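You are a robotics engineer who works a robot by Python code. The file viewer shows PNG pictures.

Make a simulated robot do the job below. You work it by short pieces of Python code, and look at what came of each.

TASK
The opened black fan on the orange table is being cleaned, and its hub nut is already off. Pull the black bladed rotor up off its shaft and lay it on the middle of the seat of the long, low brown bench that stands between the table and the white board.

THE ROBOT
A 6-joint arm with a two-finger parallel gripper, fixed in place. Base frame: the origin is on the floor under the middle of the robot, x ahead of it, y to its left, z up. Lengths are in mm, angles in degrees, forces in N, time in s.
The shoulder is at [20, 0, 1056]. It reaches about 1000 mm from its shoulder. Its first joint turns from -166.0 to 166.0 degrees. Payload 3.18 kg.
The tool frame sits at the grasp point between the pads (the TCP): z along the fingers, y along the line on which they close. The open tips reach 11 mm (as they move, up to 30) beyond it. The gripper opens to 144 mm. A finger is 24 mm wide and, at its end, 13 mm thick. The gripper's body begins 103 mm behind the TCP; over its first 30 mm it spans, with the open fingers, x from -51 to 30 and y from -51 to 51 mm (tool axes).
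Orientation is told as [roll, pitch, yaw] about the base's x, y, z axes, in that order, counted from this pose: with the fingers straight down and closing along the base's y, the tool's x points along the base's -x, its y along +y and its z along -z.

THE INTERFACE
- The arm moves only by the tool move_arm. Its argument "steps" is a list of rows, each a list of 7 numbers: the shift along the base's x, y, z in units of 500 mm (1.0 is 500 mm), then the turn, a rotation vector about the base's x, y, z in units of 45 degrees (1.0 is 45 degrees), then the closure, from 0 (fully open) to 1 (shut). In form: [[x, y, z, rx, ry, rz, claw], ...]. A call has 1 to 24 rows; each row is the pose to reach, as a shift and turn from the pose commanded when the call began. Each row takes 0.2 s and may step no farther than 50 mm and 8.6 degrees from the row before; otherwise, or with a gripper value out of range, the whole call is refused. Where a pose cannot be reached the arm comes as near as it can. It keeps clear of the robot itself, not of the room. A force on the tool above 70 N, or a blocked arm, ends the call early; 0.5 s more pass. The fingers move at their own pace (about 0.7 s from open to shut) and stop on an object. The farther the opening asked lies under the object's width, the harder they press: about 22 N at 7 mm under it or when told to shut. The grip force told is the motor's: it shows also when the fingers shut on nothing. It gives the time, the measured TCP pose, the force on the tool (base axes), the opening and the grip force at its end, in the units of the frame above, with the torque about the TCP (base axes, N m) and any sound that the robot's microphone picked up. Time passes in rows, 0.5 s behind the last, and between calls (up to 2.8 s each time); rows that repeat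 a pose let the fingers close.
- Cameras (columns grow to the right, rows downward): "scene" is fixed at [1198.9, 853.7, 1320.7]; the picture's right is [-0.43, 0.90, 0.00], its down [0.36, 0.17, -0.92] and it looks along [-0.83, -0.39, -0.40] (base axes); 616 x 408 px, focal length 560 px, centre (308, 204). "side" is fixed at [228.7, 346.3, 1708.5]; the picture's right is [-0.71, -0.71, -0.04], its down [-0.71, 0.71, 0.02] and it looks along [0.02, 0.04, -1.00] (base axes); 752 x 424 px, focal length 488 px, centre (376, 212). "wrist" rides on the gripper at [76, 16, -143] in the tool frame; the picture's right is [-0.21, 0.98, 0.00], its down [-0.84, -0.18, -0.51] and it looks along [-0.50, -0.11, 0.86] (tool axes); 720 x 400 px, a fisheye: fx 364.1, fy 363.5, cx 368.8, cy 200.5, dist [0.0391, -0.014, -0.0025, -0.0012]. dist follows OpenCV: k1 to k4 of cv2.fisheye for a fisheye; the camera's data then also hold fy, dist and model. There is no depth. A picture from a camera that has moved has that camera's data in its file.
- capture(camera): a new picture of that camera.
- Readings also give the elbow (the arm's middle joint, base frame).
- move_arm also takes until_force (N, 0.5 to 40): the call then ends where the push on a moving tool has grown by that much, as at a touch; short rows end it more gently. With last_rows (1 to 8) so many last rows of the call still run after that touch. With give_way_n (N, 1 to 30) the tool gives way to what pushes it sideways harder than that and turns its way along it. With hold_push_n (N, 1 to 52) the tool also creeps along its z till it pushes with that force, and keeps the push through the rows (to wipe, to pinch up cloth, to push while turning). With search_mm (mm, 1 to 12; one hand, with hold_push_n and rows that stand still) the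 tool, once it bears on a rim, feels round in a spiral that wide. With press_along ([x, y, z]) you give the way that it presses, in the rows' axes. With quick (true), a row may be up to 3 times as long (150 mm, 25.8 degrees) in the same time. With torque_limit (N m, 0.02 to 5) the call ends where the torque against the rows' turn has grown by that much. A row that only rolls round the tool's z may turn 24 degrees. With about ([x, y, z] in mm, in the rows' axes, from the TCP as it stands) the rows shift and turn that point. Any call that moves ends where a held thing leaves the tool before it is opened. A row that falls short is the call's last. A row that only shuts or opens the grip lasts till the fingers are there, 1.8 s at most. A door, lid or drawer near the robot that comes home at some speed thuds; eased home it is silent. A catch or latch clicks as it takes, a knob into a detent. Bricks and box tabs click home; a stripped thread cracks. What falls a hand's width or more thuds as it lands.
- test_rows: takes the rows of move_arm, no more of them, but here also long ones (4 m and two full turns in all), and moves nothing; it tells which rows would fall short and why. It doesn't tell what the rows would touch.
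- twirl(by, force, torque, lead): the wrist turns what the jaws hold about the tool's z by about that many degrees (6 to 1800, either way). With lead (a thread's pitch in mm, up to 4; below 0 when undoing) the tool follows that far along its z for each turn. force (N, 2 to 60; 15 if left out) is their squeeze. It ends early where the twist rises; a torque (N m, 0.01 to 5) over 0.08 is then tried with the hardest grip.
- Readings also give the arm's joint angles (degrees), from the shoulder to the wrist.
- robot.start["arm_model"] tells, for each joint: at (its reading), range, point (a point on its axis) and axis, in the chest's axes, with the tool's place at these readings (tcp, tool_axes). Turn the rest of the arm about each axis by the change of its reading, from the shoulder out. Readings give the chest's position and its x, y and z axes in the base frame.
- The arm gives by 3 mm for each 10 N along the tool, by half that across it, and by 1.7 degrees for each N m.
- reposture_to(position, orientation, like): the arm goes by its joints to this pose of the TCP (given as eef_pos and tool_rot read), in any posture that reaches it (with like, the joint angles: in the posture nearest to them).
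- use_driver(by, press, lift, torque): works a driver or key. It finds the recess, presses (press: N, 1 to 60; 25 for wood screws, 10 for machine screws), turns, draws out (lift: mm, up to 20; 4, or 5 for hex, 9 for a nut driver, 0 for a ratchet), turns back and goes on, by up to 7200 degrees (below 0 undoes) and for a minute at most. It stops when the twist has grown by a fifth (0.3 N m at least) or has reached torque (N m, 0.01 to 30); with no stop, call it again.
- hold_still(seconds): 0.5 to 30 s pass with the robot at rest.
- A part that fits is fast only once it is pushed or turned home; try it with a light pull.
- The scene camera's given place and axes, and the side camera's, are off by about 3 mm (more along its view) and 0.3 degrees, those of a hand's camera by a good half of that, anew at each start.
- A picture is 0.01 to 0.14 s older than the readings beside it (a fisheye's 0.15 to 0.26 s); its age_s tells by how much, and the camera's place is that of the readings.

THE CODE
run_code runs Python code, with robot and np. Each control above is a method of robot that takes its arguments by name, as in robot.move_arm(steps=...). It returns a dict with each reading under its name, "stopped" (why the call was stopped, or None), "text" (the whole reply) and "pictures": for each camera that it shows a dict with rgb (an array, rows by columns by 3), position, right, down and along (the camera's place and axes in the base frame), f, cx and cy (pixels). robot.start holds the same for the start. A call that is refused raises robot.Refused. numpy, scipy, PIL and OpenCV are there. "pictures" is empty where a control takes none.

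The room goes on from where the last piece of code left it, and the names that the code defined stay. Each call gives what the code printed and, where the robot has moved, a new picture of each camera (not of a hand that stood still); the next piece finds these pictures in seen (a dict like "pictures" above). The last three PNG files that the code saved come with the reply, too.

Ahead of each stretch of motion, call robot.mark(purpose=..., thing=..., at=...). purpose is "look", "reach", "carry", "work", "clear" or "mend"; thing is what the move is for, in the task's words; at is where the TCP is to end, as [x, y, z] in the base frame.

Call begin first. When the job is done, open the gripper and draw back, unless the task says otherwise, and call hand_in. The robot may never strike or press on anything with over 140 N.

Request:
begin()

```text
The code runs in /workdir/runs/start0.
clock: 0.0
eef_pos: [115.4, 339.7, 991.3]
tool_rot: [0.0, -0.1, 0.0]
force: [0.9, -0.3, -0.1]
torque: [-0.01, 0.0, 0.01]
gripper_width: 143.7
grasp_force: 0.0
joint angles: [-74.1, 4.8, 0.0, 125.4, 0.0, 49.8, 74.1]
elbow: [41.8, 66.2, 1445.8]
chest position: [0.9, 0.6, 1055.9]
chest axes: [[1.0, 0.0002, 0.0], [-0.0002, 1.0, 0.0], [0.0, 0.0, 1.0]]
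at 0 s; pictures: scene, wrist, side
```

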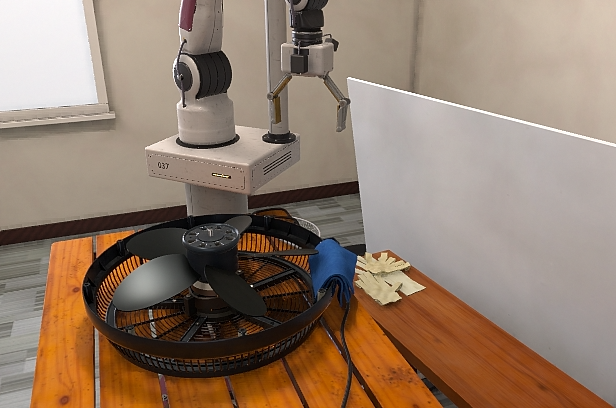

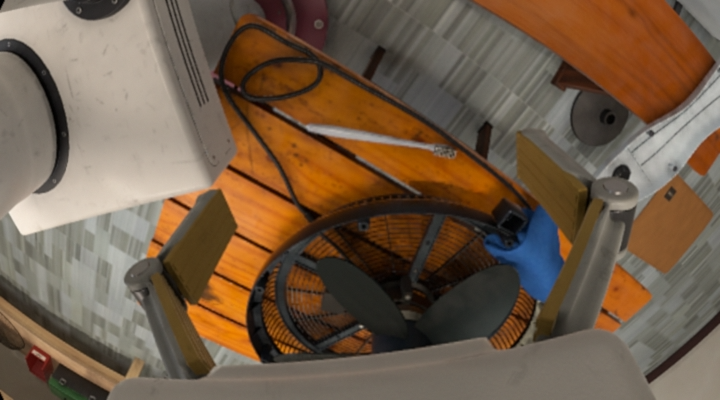

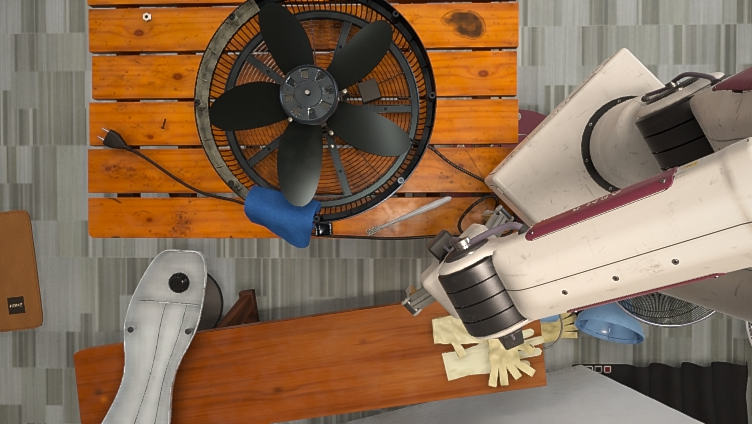

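```python
from PIL import Image
import cv2
S=robot.start
print(S.keys())
print(S['arm_model'])
for k,p in S['pictures'].items():
    print(k,{a:(b if a!='rgb' else b.shape) for a,b in p.items()})
def crop(p,box,s,name):
    im=Image.fromarray(p['rgb']).crop(box)
    im=im.resize((int(im.width*s),int(im.height*s)),Image.BICUBIC)
    im.save(name)
P=S['pictures']
crop(P['side'],(240,30,380,160),7,'a.png')
crop(P['scene'],(140,190,300,340),6,'b.png')
crop(P['side'],(0,0,752,424),2,'c.png')
```

```text
dict_keys(['stopped', 'text', 'clock', 'eef_pos', 'tool_rot', 'force', 'torque', 'gripper_width', 'grasp_force', 'joint angles', 'elbow', 'chest position', 'chest axes', 'pictures', 'arm_model'])
{'at': [-74.13, 4.78, 0.0, 125.37, 0.0, 49.82, 74.13], 'range': [[-164.0, 164.0], [-84.0, 118.0], [0.0, 0.0], [2.0, 147.0], [-164.0, 164.0], [-115.0, 55.0], [-172.0, 172.0]], 'point': [[20.0, 0.0, -168.4], [20.0, 0.0, 0.0], [22.7, 9.5, 117.6], [39.4, 68.2, 388.9], [68.6, 171.1, 348.7], [116.5, 339.4, 201.2], [116.5, 339.4, 131.2]], 'axis': [[0.0, 0.0, -1.0], [-0.9619, 0.2734, 0.0], [0.0, 0.0, 0.0], [-0.9619, 0.2734, 0.0], [0.209, 0.7352, -0.6449], [-0.9619, 0.2734, 0.0], [0.0001, 0.0003, -1.0]], 'slides': [False, False, False, False, False, False, False], 'tcp': [116.5, 339.5, -64.8], 'tool_axes': [[-1.0, 0.0, -0.0001], [0.0, 1.0, 0.0003], [0.0001, 0.0003, -1.0]]}
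scene {'position': array([1198.9,  853.7, 1320.7]), 'right': array([-0.428 ,  0.9038,  0.    ]), 'down': array([ 0.3617,  0.1713, -0.9164]), 'along': array([-0.8282, -0.3923, -0.4002]), 'f': 560.5, 'cx': 308.0, 'cy': 204.0, 'age_s': 0.031, 'rgb': (408, 616, 3)}
wrist {'position': array([  40.3,  355.1, 1134. ]), 'right': array([2.099e-01, 9.777e-01, 1.000e-04]), 'down': array([ 0.8432, -0.181 ,  0.5063]), 'along': array([ 0.4951, -0.1062, -0.8623]), 'f': 364.1, 'cx': 368.8, 'cy': 200.5, 'fy': 363.5, 'dist': array([ 0.0391, -0.014 , -0.0025, -0.0012]), 'model': 'fisheye', 'age_s': 0.183, 'rgb': (400, 720, 3)}
side {'position': array([ 228.7,  346.3, 1708.5]), 'right': array([-0.7065, -0.7068, -0.0366]), 'down': array([-0.7076,  0.7065,  0.0151]), 'along': array([ 0.0152,  0.0366, -0.9992]), 'f': 487.9, 'cx': 376.0, 'cy': 212.0, 'age_s': 0.023, 'rgb': (424, 752, 3)}
at 0 s; pictures: a.png, b.png, c.png
```

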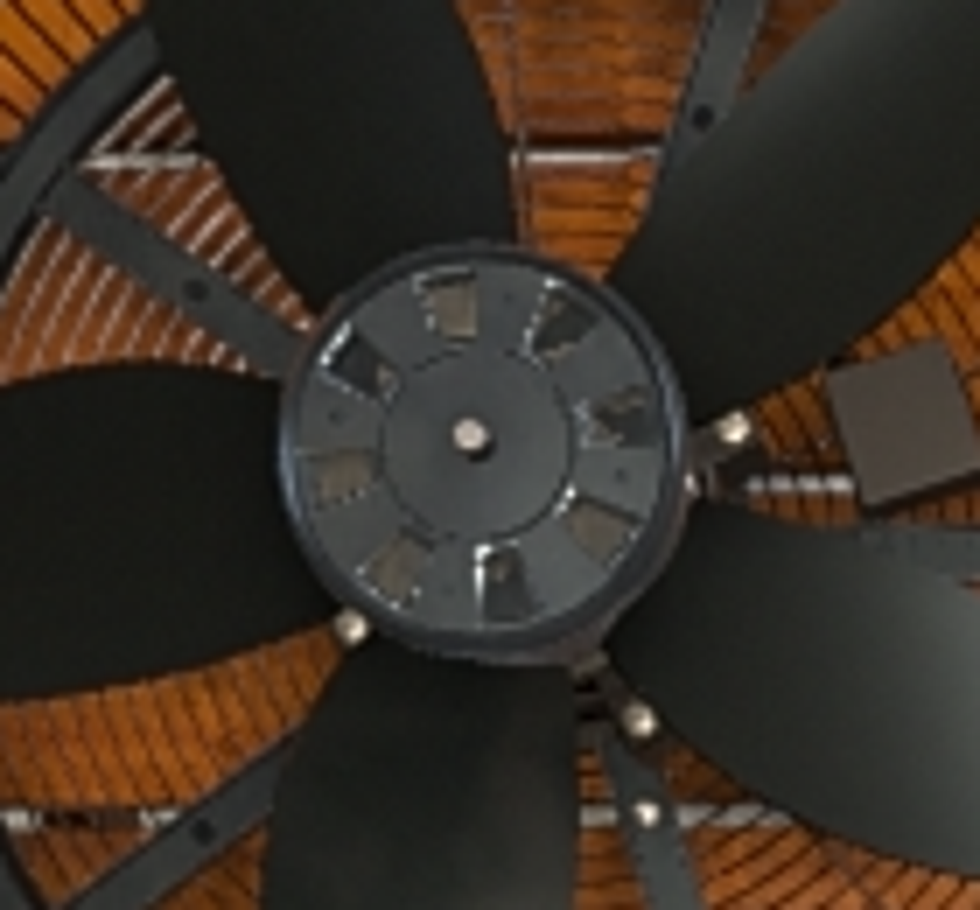

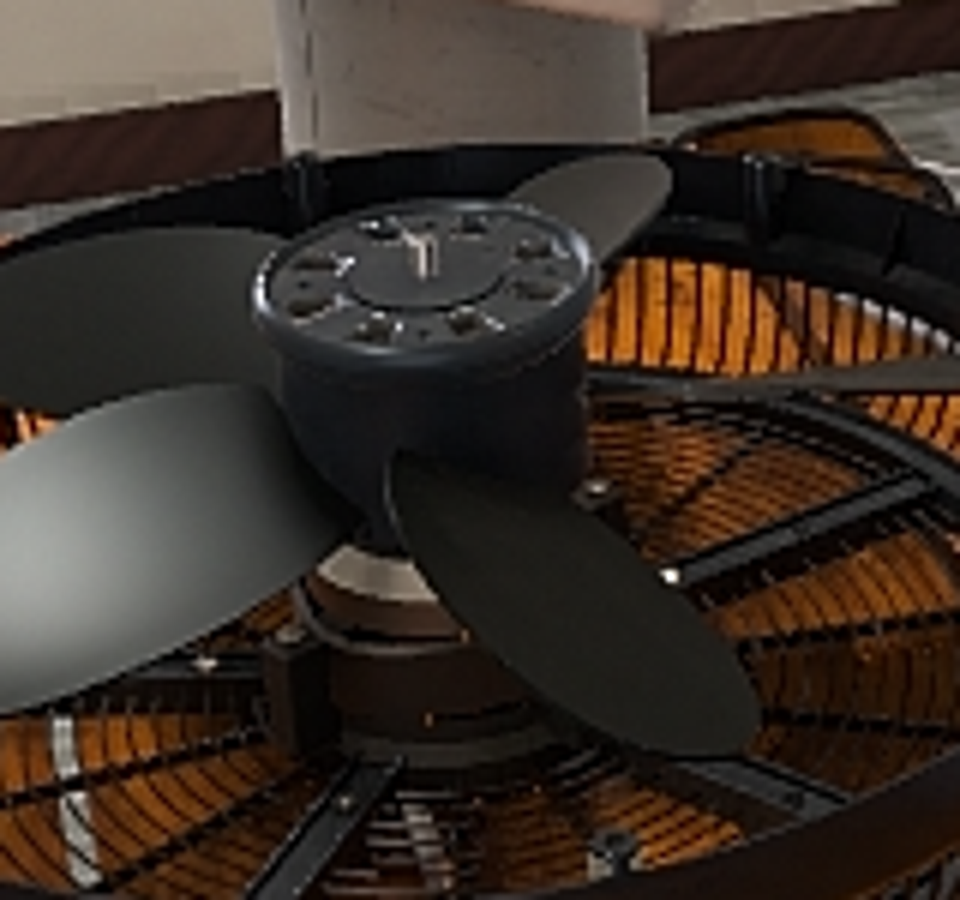

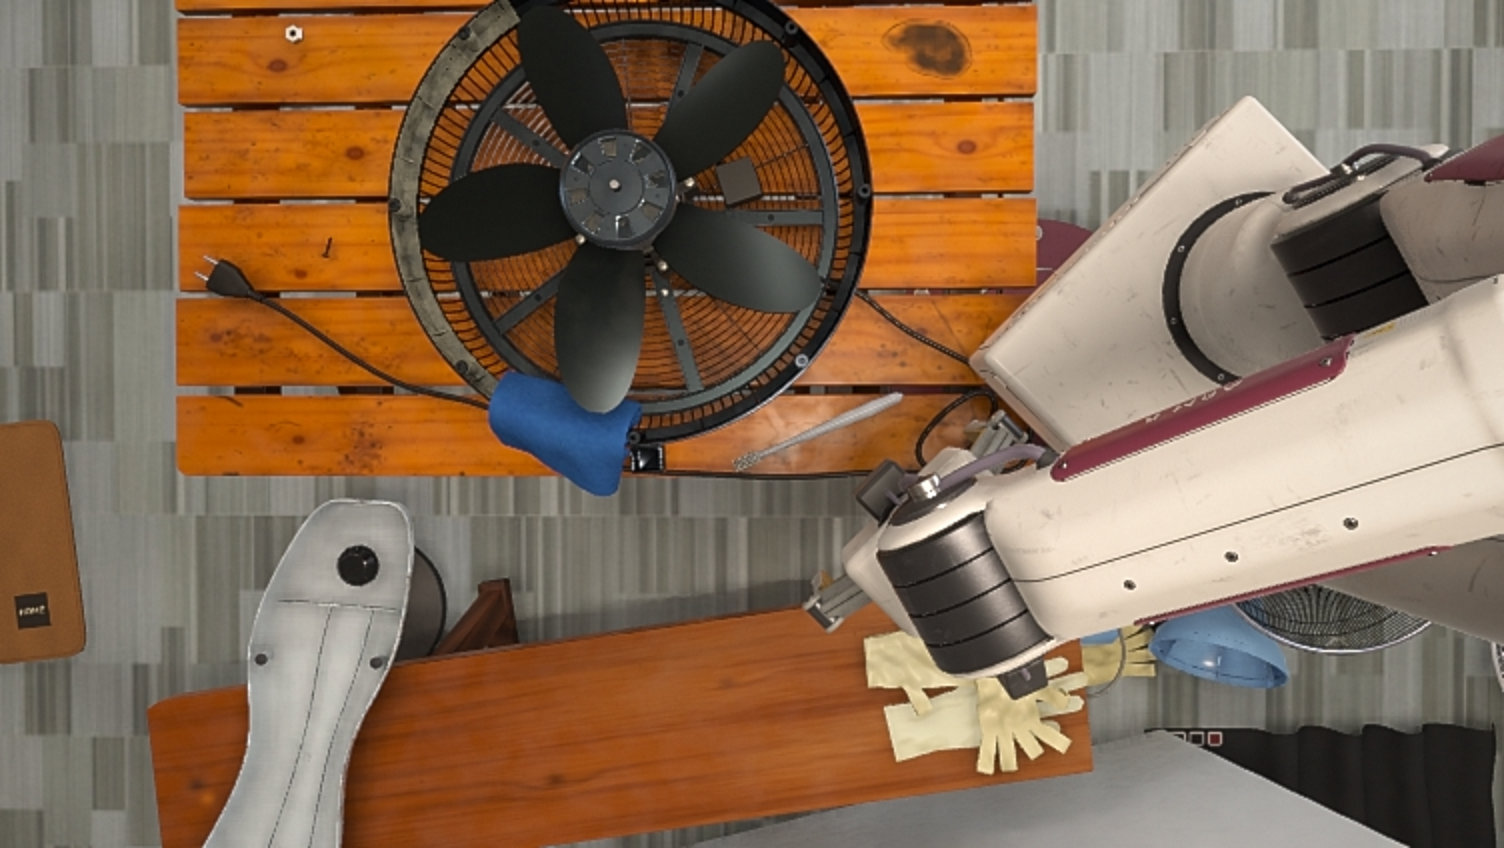

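```python
def ray(p,u,v):
    if p.get('model')=='fisheye':
        K=np.array([[p['f'],0,p['cx']],[0,p['fy'],p['cy']],[0,0,1]])
        x,y=cv2.fisheye.undistortPoints(np.array([[[u,v]]],float),K,np.array(p['dist']))[0,0]
    else:
        x=(u-p['cx'])/p['f']; y=(v-p['cy'])/p['f']
    d=p['along']+x*p['right']+y*p['down']
    return np.array(p['position'],float),d/np.linalg.norm(d)
def tri(*rs):
    A=np.zeros((3,3));b=np.zeros(3)
    for o,d in rs:
        M=np.eye(3)-np.outer(d,d);A+=M;b+=M@o
    X=np.linalg.solve(A,b)
    return X.round(1),[round(float(np.linalg.norm(np.cross(X-o,d))),1) for o,d in rs]
def onz(p,u,v,z):
    o,d=ray(p,u,v);return (o+d*(z-o[2])/d[2])
def proj(p,X):
    X=np.atleast_2d(X)-p['position']
    c=np.stack([X@p['right'],X@p['down'],X@p['along']],1)
    if p.get('model')=='fisheye':
        r=np.hypot(c[:,0],c[:,1])+1e-9;th=np.arctan2(r,c[:,2]);k=p['dist']
        td=th*(1+k[0]*th**2+k[1]*th**4+k[2]*th**6+k[3]*th**8)
        return np.stack([p['cx']+p['f']*td*c[:,0]/r,p['cy']+p['fy']*td*c[:,1]/r],1)
    return np.stack([p['cx']+p['f']*c[:,0]/c[:,2],p['cy']+p['f']*c[:,1]/c[:,2]],1)
sc,sd,wr=P['scene'],P['side'],P['wrist']
print('shaft top',tri(ray(sd,240+469/7,30+434/7),ray(sc,140+424/6,190+238/6)))
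crop(sc,(300,180,616,408),4,'a.png')
crop(wr,(400,0,720,340),4,'b.png')
crop(sd,(380,270,680,424),5,'c.png')
```

```text
shaft top (array([467.8, 316. , 882.2]), [0.7, 0.7])
at 0 s; pictures: a.png, b.png, c.png
```

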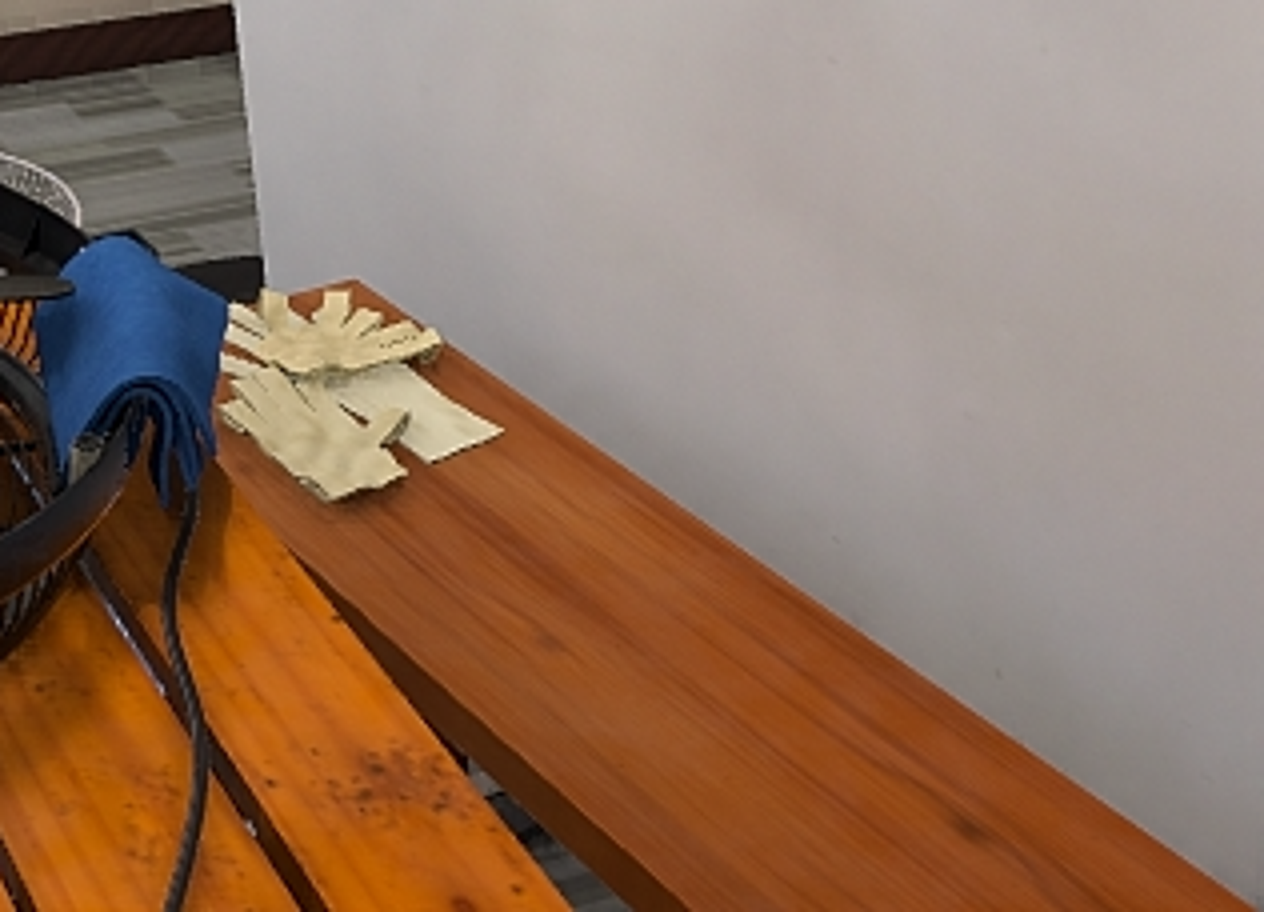

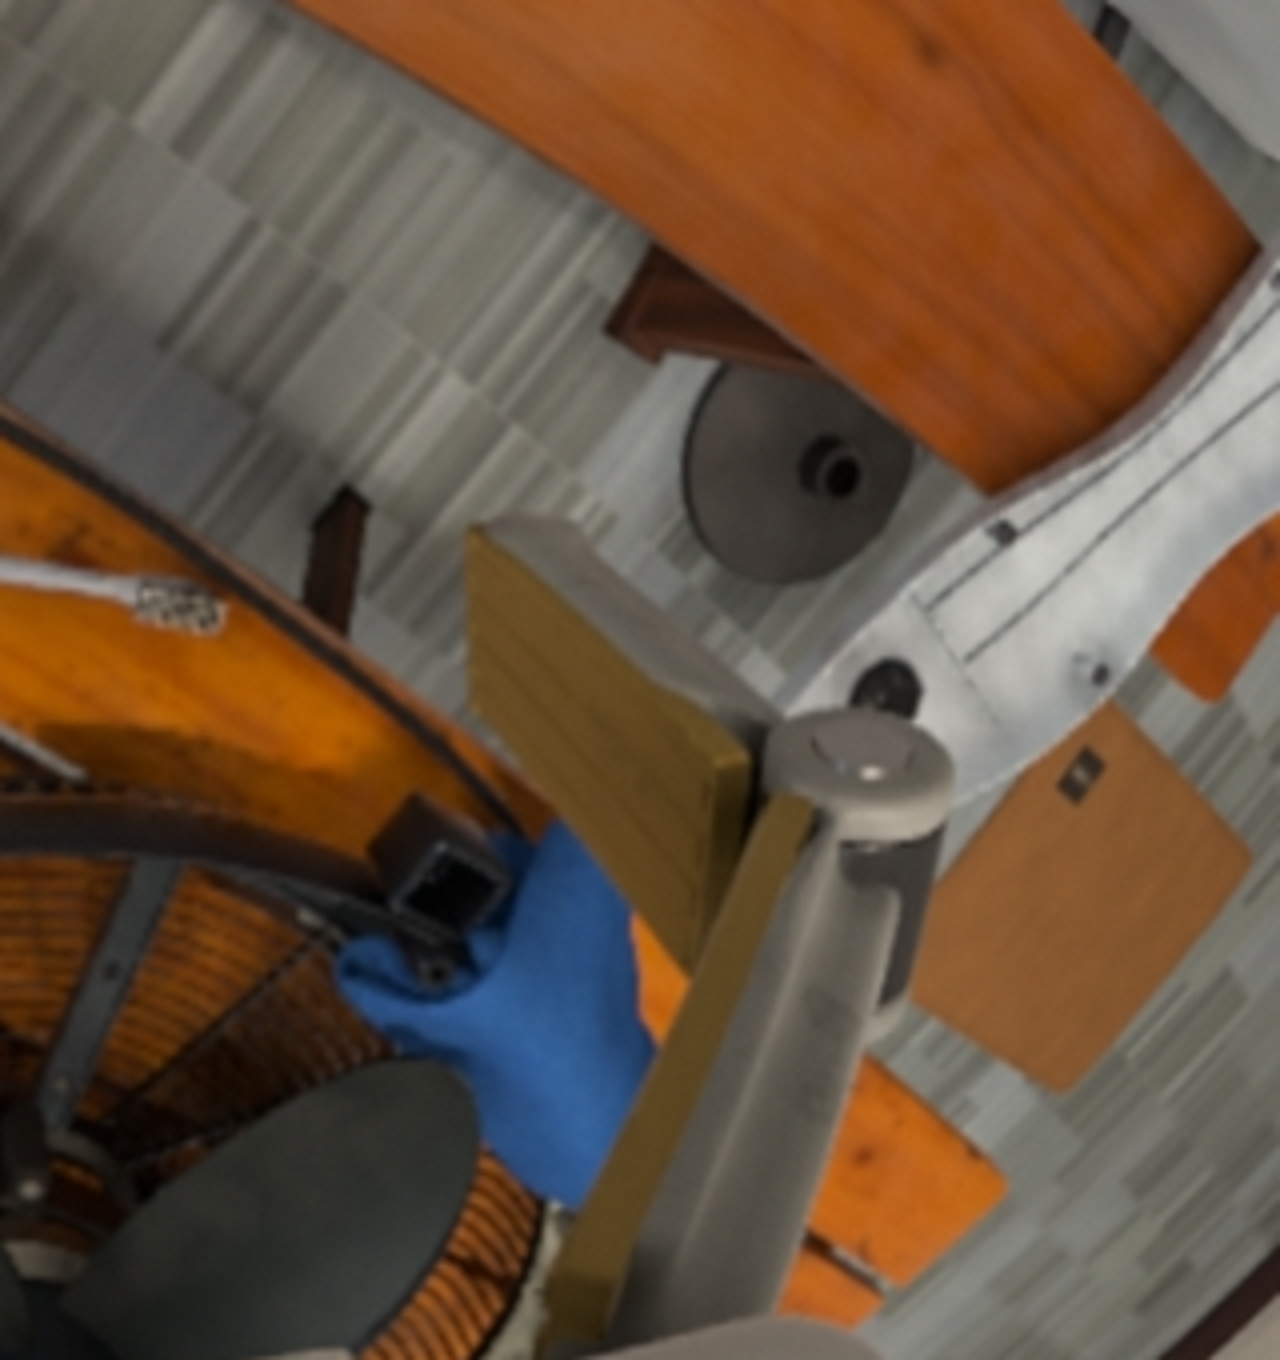

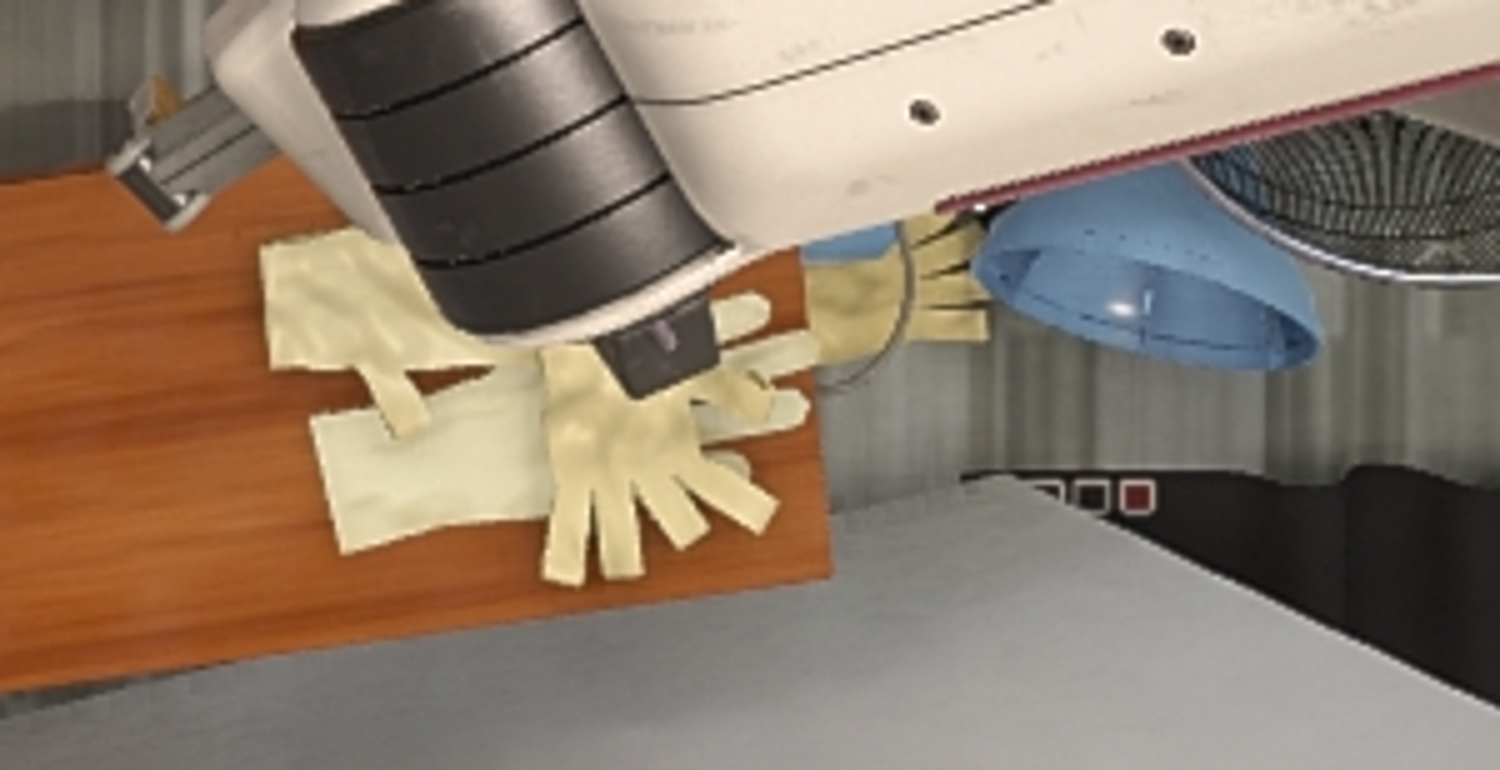

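```python
A=lambda u,v:ray(sc,300+u/4-.0,180+v/4-.0)
C=lambda u,v:ray(sd,380+u/5,270+v/5)
B=lambda u,v:ray(wr,400+u/4-.5,v/4-.5)
print('bench corner',tri(A(357,279),C(832,576)))
print('glove',tri(A(503,430),C(343,555)))
print('glove',tri(A(430,462),C(311,416)))
print('glove',tri(A(330,501),C(261,246)))
print('knob',tri(B(886,692),ray(sd,357/2,564/2)))
print('bolt',tri(B(1003,532),ray(sd,377/2,662/2)))
print('bolt',tri(B(1099,675),ray(sd,261/2,659/2)))
print('bench far corner',tri(B(1213,703),ray(sd,149/2,708/2)))
print('table corner',tri(B(1008,1186),ray(sd,178/2,472/2)))
print('board corner',tri(ray(sc,348,78),C(1005,476)))
crop(sd,(50,270,450,424),4,'a.png')
crop(sd,(180,0,450,250),5,'b.png')
crop(sc,(70,190,370,390),5,'c.png')
```

```text
bench corner (array([-375.5,  399. ,  450.9]), [2.3, 2.3])
glove (array([-191.4,  568. ,  456.7]), [1.1, 1.1])
glove (array([-130.3,  530.6,  454.8]), [2.4, 2.4])
glove (array([-48.7, 485.3, 459.1]), [1.2, 1.2])
knob (array([485.4, 889.8, 448. ]), [0.9, 0.9])
bolt (array([374. , 946.7, 477.1]), [3.2, 3.2])
bolt (array([ 483. , 1050.1,  480.1]), [3.9, 3.9])
bench far corner (array([ 551.5, 1224.5,  445.1]), [5.0, 5.0])
table corner (array([632.5, 838.7, 715.5]), [3.0, 3.0])
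board corner (array([-106.5,  332.1, 1048.1]), [12.2, 12.2])
at 0 s; pictures: a.png, b.png, c.png
```

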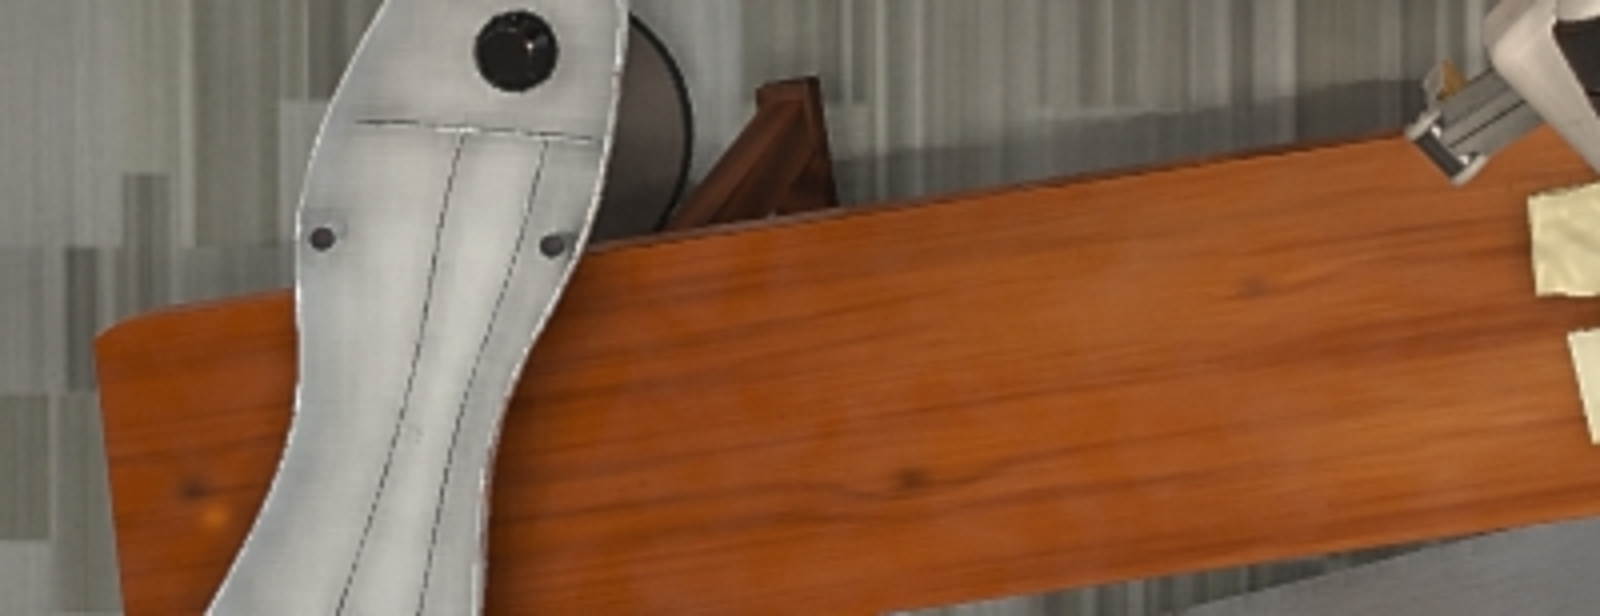

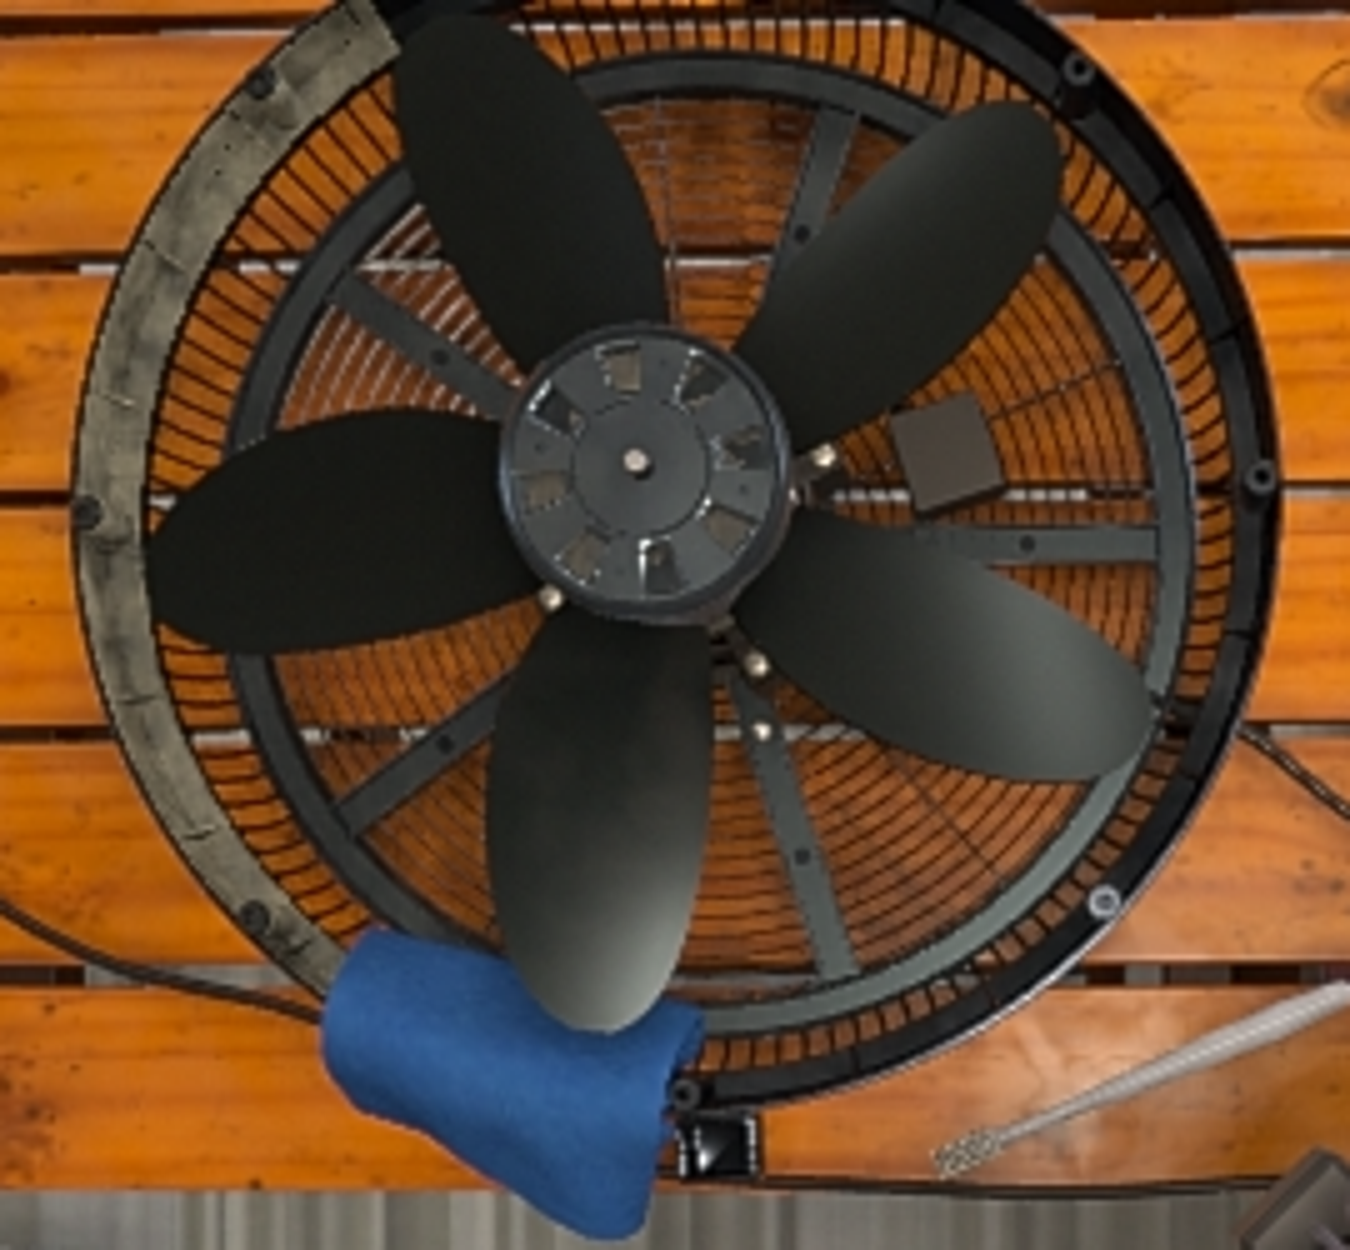

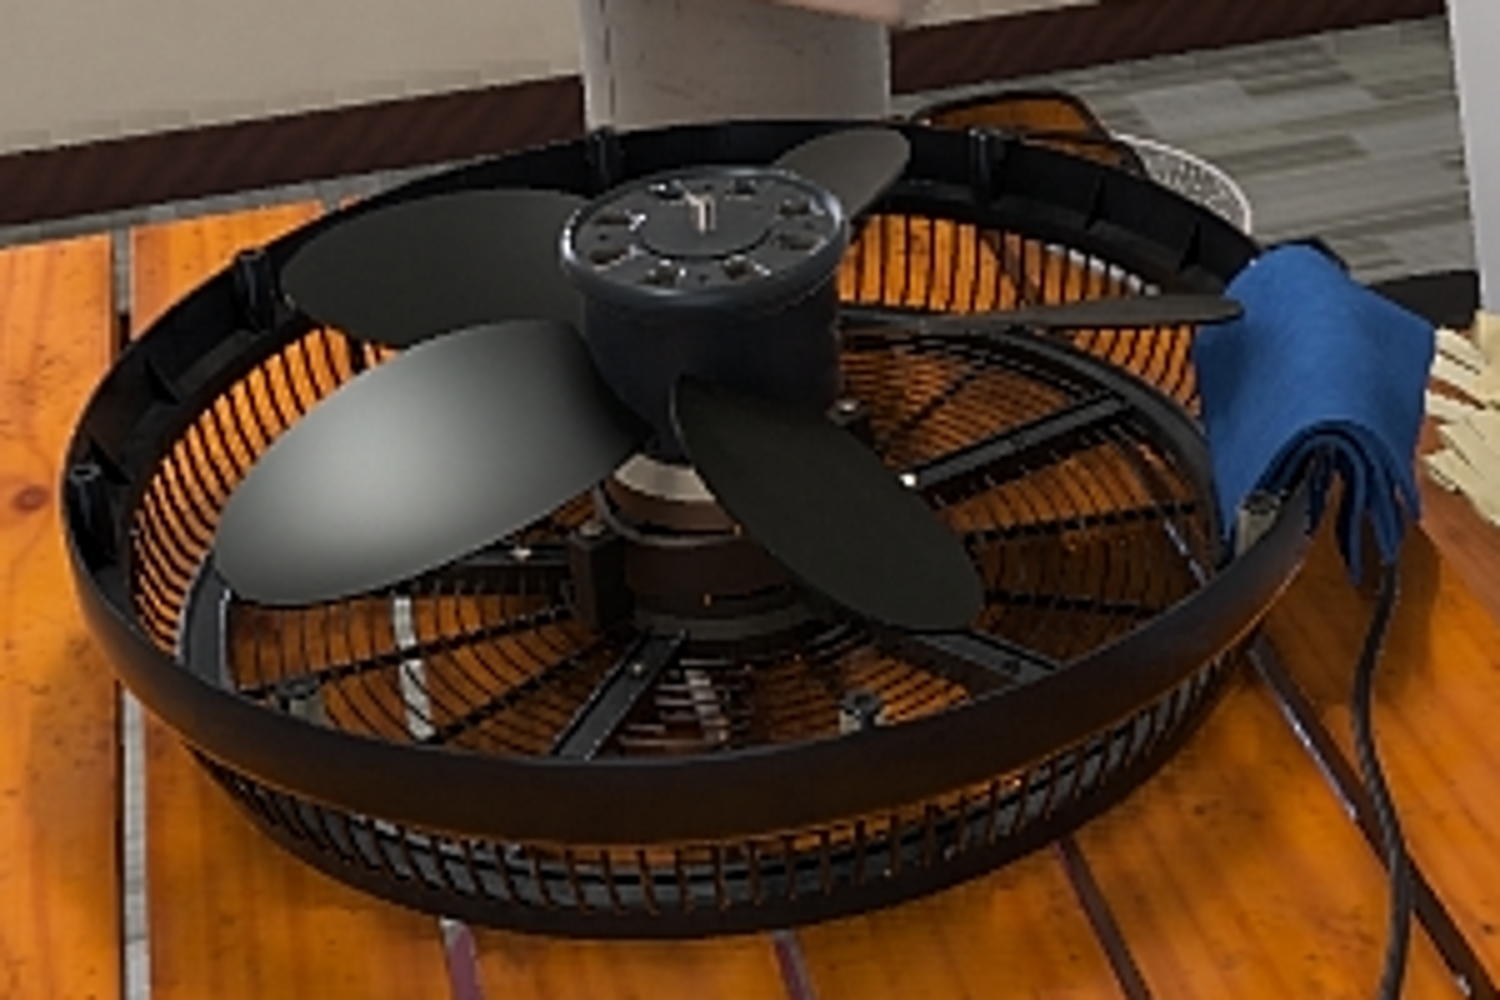

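```python
np.set_printoptions(suppress=True,precision=1)
zb=451
a=lambda u,v:onz(sd,50+u/4,270+v/4,zb)
c=lambda u,v:onz(sd,380+u/5,270+v/5,zb)
print('near edge',a(170,306),a(620,249),a(840,213),a(1400,135))
print('far edge',a(900,613),a(1590,517),c(832,576))
print('left end',a(96,342),a(124,612)); print('right end',c(803,250),c(832,576))
e=a(900,613)-c(832,576);e/=np.linalg.norm(e);n=np.array([e[1],-e[0],0]);O=c(832,576)
print(e*1000,n*1000)
for nm,X in dict(n1=a(170,306),n2=a(620,249),n3=a(840,213),n4=a(1400,135),f=a(1590,517),l1=a(96,342),l2=a(124,612),r=c(803,250),g1=c(261,246),g2=c(311,416),g3=c(343,555),st=a(590,255),st2=a(490,600)).items():
    print(nm,round((X-O)@e),round((X-O)@n))
b=lambda u,v:ray(sd,180+u/5,v/5)
cc=lambda u,v:ray(sc,70+u/5,190+v/5)
print('tips')
print(tri(b(605,1033),cc(1243,310)))
print(tri(b(147,570),cc(950,628)))
print(tri(b(430,15),cc(220,570)))
print(tri(b(1040,110),cc(283,275)))
print(tri(b(1150,745),cc(890,130)))
print('rim posts',tri(b(1105,902),cc(985,137)),tri(b(1260,475),cc(602,137)),tri(b(1078,67),cc(252,257)))
print('hub top centre',tri(ray(sd,240+476/7,30+441/7),ray(sc,140+425/6,190+272/6)))
# scene near/far edges
for uv in [(294,548),(690,908),(357,279),(1250,905)]:
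    o,d=A(*uv);X=o+d*(zb-o[2])/d[2];print(uv,round((X-O)@e),round((X-O)@n))
```

```text
near edge [ 526.6 1175.4  451. ] [341.8 933.  451. ] [256.5 812.2 451. ] [ 36.4 516.  451. ]
far edge [ 43.7 970.3 451. ] [-224.4  603.4  451. ] [-374.3  397.   451. ]
left end [ 544.8 1228.4  451. ] [ 405.4 1343.3  451. ]
right end [-245.   289.6  451. ] [-374.3  397.   451. ]
[589.2 808.    0. ] [ 808.  -589.2    0. ]
n1 1160 269
n2 855 263
n3 707 265
n4 338 262
f 255 0
l1 1213 253
l2 1224 72
r -11 168
g1 262 210
g2 250 119
g3 245 46
st 875 262
st2 978 46
tips
(array([346.7, 471. , 813.8]), [1.1, 1.1])
(array([583.3, 473.8, 820.2]), [6.2, 6.2])
(array([652.8, 252.7, 820.3]), [1.8, 1.8])
(array([473. , 117.7, 809.3]), [0.1, 0.1])
(array([274.7, 262.9, 818.4]), [10.0, 10.0])
rim posts (array([250.6, 306.3, 812.7]), [0.7, 0.7]) (array([320.5, 156.9, 812.5]), [1.0, 1.0]) (array([471.9,  99.5, 813.1]), [1.9, 1.9])
hub top centre (array([468.5, 315.8, 871.2]), [0.8, 0.8])
(294, 548) 288 256
(690, 908) 658 258
(357, 279) 2 -4
(1250, 905) 798 -5
at 0 s; pictures: none, as the robot has not moved
```

```python
def plane(r1,r2):
    nn=np.cross(r1[1],r2[1]);nn/=np.linalg.norm(nn);return nn,nn@r1[0]
def hit(r,pl):
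    o,d=r;return o+d*(pl[1]-pl[0]@o)/(pl[0]@d)
def en(X): return np.array([(X-O)@e,(X-O)@n,X[2]])
pl=plane(C(1020,478),C(1498,709))
T=hit(ray(sc,348,78),pl);T2=hit(A(266,285),pl);T3=hit(A(238,5),pl)
print(T,T2,T3,en(T),en(T2),en(T3))
F=[onz(sd,380+1005/5,270+476/5,0),onz(sd,380+835/5,270+515/5,0),onz(sd,380,270+717/5,0),onz(sd,50+1180/4,270+612/4,0)]
for f in F: print(f,en(f))
pl2=plane(ray(sc,348,78),A(266,285))
print(en(hit(C(1020,478),pl2)),en(hit(C(1498,709),pl2)))
Tt=onz(sc,615,145,T[2]);print(Tt,en(Tt))
crop(sc,(320,50,616,300),4,'a.png')
crop(sd,(520,330,752,424),6,'b.png')
crop(wr,(600,0,720,100),8,'c.png')
```

```text
[-529.9  180.1  963.6] [-650.2  231.3  272.6] [-626.5  199.4  569.6] [-266.9    2.1  963.6] [-296.4 -125.3  272.6] [-308.1  -87.3  569.6]
[-623.7  281.1    0. ] [-240.5 -133.2    0. ]
[-561.7  383.6    0. ] [-121.2 -143.6    0. ]
[-257.5  900.9    0. ] [ 476.  -202.5    0. ]
[-195.6 1014.     0. ] [ 603.9 -219.1    0. ]
[-316.5 -212.5 -199.8] [-285.8  -79.7  519.6]
[-95.3 953.3 963.6] [ 614.  -102.3  963.6]
at 0 s; pictures: a.png, b.png, c.png
```

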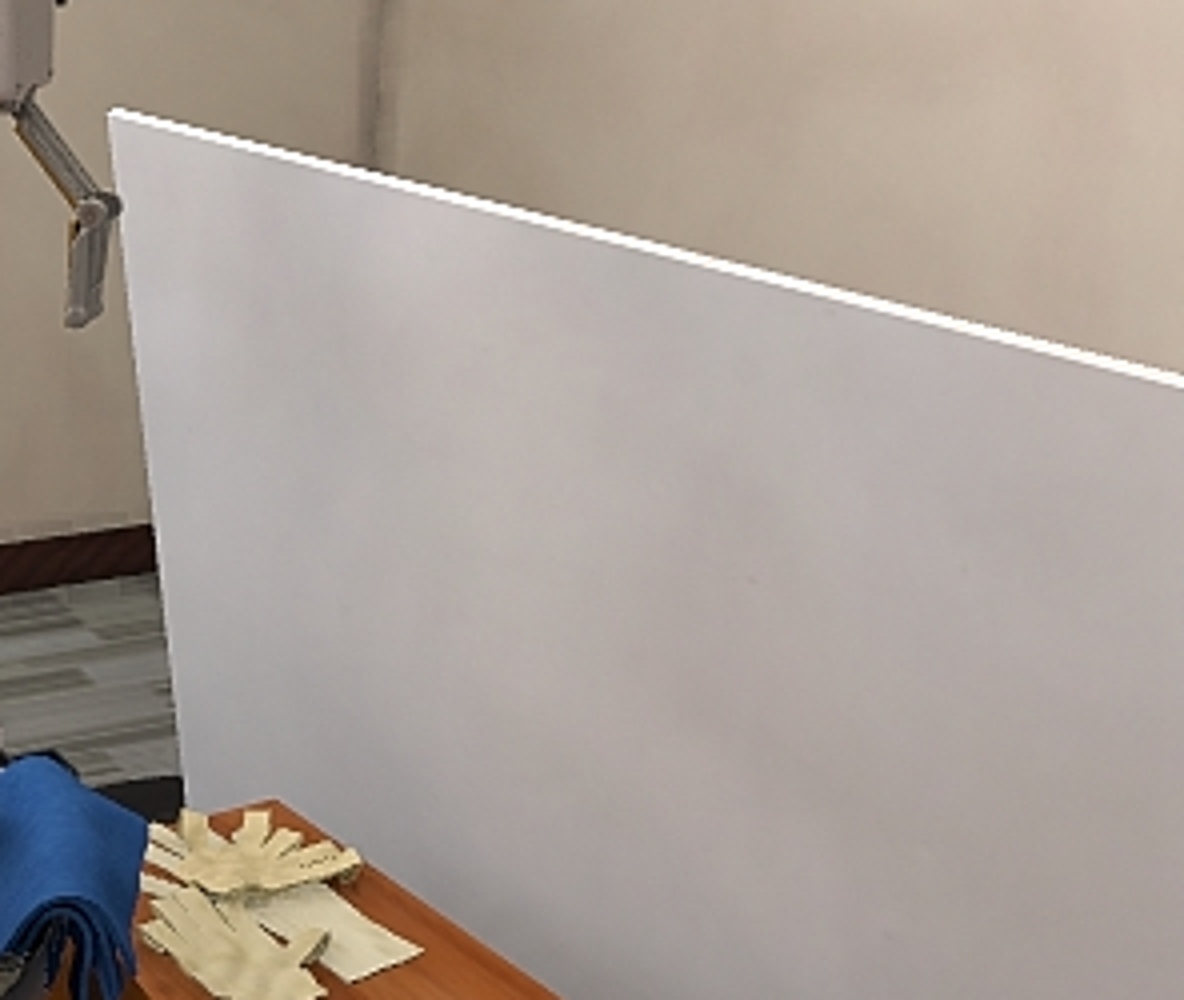

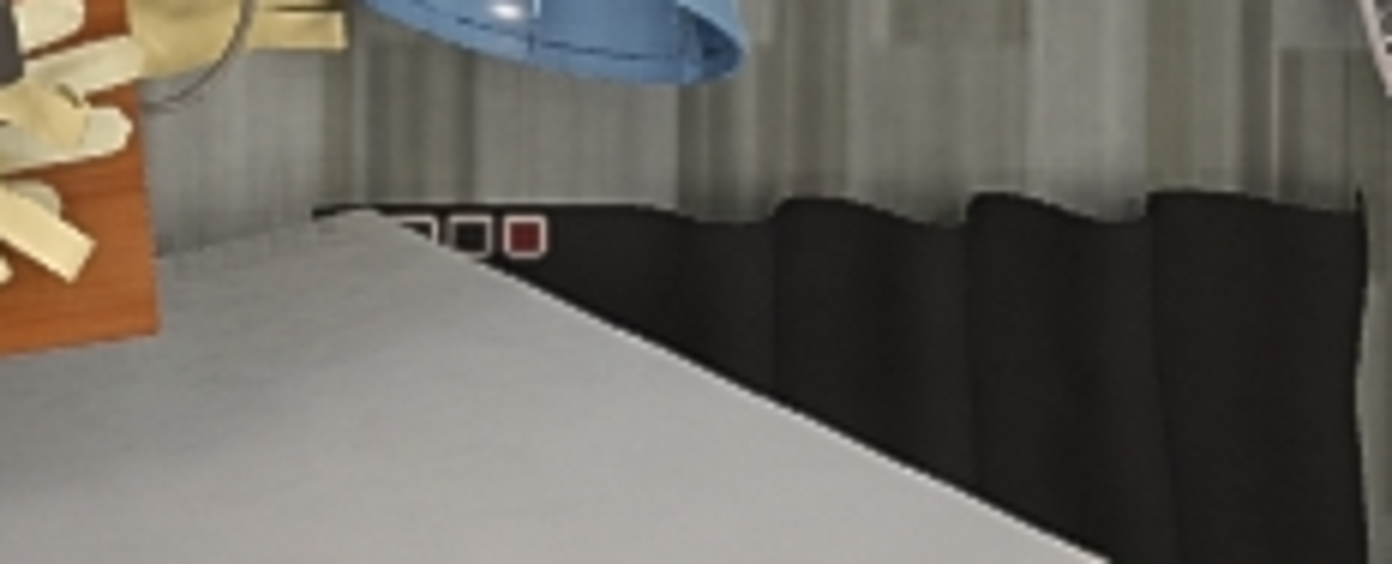

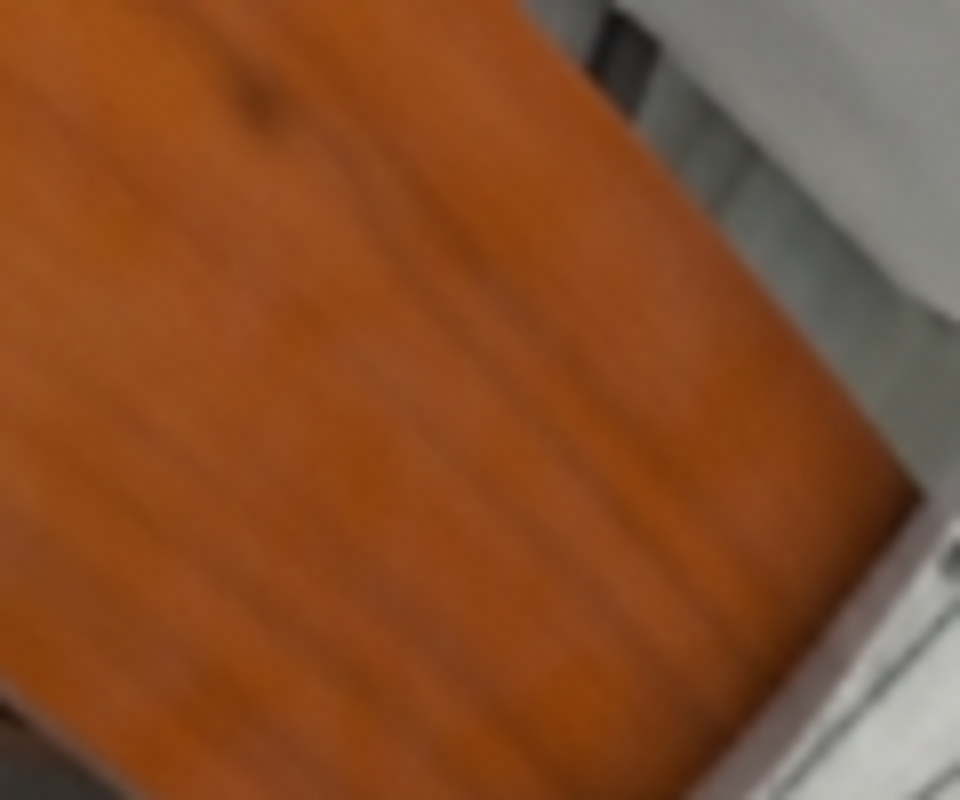

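```python
from scipy.spatial.transform import Rotation as Rot
from scipy.optimize import least_squares
M=S['arm_model'];chest=np.array([0,0,1056.])
def fk(q,pts=False):
    R=np.eye(3);t=np.zeros(3);out=[]
    for i in range(7):
        ax=np.array(M['axis'][i]);p=np.array(M['point'][i])
        out.append(R@p+t+chest)
        if np.linalg.norm(ax)<.5: continue
        Ri=Rot.from_rotvec(ax/np.linalg.norm(ax)*np.radians(q[i]-M['at'][i])).as_matrix()
        t=t+R@(p-Ri@p);R=R@Ri
    X=R@np.array(M['tcp'])+t+chest;RR=R@np.array(M['tool_axes']).T
    return (X,RR,out) if pts else (X,RR)
R0=np.diag([-1.,1,-1])
def Rt(yaw,tilt): return Rot.from_euler('xyz',[0,-tilt,yaw],degrees=True).as_matrix()@R0
idx=[0,1,3,4,5,6];rg=np.array(M['range'])[idx]
def ik(X,R,q0):
    def f(x):
        q=np.zeros(7);q[idx]=x;Y,RR=fk(q)
        return np.r_[Y-X,300*Rot.from_matrix(RR@R.T).as_rotvec()]
    r=least_squares(f,np.clip(np.array(q0)[idx],rg[:,0]+.1,rg[:,1]-.1),bounds=(rg[:,0],rg[:,1]))
    q=np.zeros(7);q[idx]=r.x;return q,round(np.linalg.norm(r.fun),1)
mid=O+606*e+131*n;print(mid)
yb=np.degrees(np.arctan2(mid[1],mid[0]-20));print(yb)
p0=np.array(S['eef_pos'])
def row(X,R,g,pc,Rc): return [*((np.array(X)-pc)/500),*(Rot.from_matrix(R@Rc.T).as_rotvec(degrees=True)/45),g]
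for t in (0,30,35,38,40,45,50,55):
    X=mid+[0,0,65]
    print(t,ik(X,Rt(yb,t),[-85,90,0,60,0,0,0]),ik(np.array([468,316,862]),Rt(35,t),[-35,30,0,120,0,-10,0]))
    print('   ',robot.test_rows(steps=[row(X,Rt(yb,t),0,p0,R0)])['text'])
# hub overlay
from PIL import ImageDraw
def overlay(p,box,s,curves,name,gam=0.55):
    im=Image.fromarray((255*(p['rgb']/255.)**gam).astype(np.uint8)).crop(box);im=im.resize((int(im.width*s),int(im.height*s)),Image.BICUBIC)
    d=ImageDraw.Draw(im)
    for cv,col in curves:
        for u,v in (proj(p,cv)-box[:2])*s: d.ellipse([u-1.5,v-1.5,u+1.5,v+1.5],fill=col)
    im.save(name)
def circ(c,r,z,N=72):
    t=np.linspace(0,2*np.pi,N,endpoint=False);return np.stack([c[0]+r*np.cos(t),c[1]+r*np.sin(t),np.full(N,z)],1)
H=np.array([468.3,315.9])
cv=[(circ(H,48,867),'red'),(circ(H,44,835),'yellow'),(circ(H,44,795),'lime')]
overlay(sc,(160,210,270,320),9,cv,'a.png');overlay(sd,(260,45,360,145),9,cv,'b.png')
```

```text
[ 88.5 809.4 451. ]
85.16026815411958
0 (array([-85.2, 104.6,   0. ,  12. ,  -0. ,  52.3,  -0. ]), np.float64(96.2)) (array([-35.2,  39.6,   0. ,  94.6,   0. ,  45.8,   0.2]), np.float64(0.0))
    would fall short: row 1 (row 1: joint 5 at its end (1 is at the shoulder); short by 168.0 mm and 21.0 degrees; no clear posture reaches the last pose from here)
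30 (array([-85.2, 109.2,   0. ,  12. ,   0. ,  27.8,  -0. ]), np.float64(11.2)) (array([-35.3,  30.2,   0. , 123.3,   2.1,  -3.6,  -1.8]), np.float64(0.0))
    would fall short: row 1 (row 1: the arm is stretched; short by 14.0 mm and 2.0 degrees; no clear posture reaches the last pose from here)
35 (array([-85.2, 110.5,   0. ,  12. ,   0. ,  22.5,  -0. ]), np.float64(0.2)) (array([-35.3,  30.3,   0. , 127.2,   0.7, -12.6,  -0.5]), np.float64(0.0))
    every row is in reach
38 (array([-85.2, 104.6,   0. ,  26.9,   0. ,  10.5,  -0. ]), np.float64(0.0)) (array([-35.3,  30.7,   0. , 129.4,   0.6, -18.1,  -0.3]), np.float64(0.0))
    every row is in reach
40 (array([-85.2, 103.4,   0. ,  30.9,   0. ,   5.7,  -0. ]), np.float64(0.0)) (array([-35.3,  31. ,   0. , 130.7,   0.5, -21.8,  -0.2]), np.float64(0.0))
    would fall short: row 1 (row 1: the arm can't take that pose from this posture; short by 28.0 mm and 4.0 degrees; another posture of the arm reaches the last pose)
45 (array([-85.2, 102.3,   0. ,  37.1,  -0. ,  -4.4,   0. ]), np.float64(0.0)) (array([-35.3,  32.4,   0. , 133.9,   0.4, -31.3,  -0.1]), np.float64(0.0))
    would fall short: row 1 (row 1: joint 4, 6 at its end (1 is at the shoulder); short by 58.0 mm and 9.0 degrees; another posture of the arm reaches the last pose)
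50 (array([-85.2, 102.6,   0. ,  40.5,  -0. , -13.1,   0. ]), np.float64(0.0)) (array([-35.3,  34.3,   0. , 136.6,   0.4, -40.9,  -0.1]), np.float64(0.0))
    would fall short: row 1 (row 1: joint 6 at its end (1 is at the shoulder); short by 226.0 mm and 34.0 degrees; another posture of the arm reaches the last pose)
55 (array([-85.2, 103.8,   0. ,  41.8,  -0. , -20.7,   0. ]), np.float64(0.0)) (array([-35.3,  37. ,   0. , 138.8,   0.3, -50.8,  -0. ]), np.float64(0.0))
    would fall short: row 1 (row 1: joint 6 at its end (1 is at the shoulder); short by 310.0 mm and 46.0 degrees; another posture of the arm reaches the last pose)
at 0 s; pictures: scene, wrist, side, a.png, b.png
```

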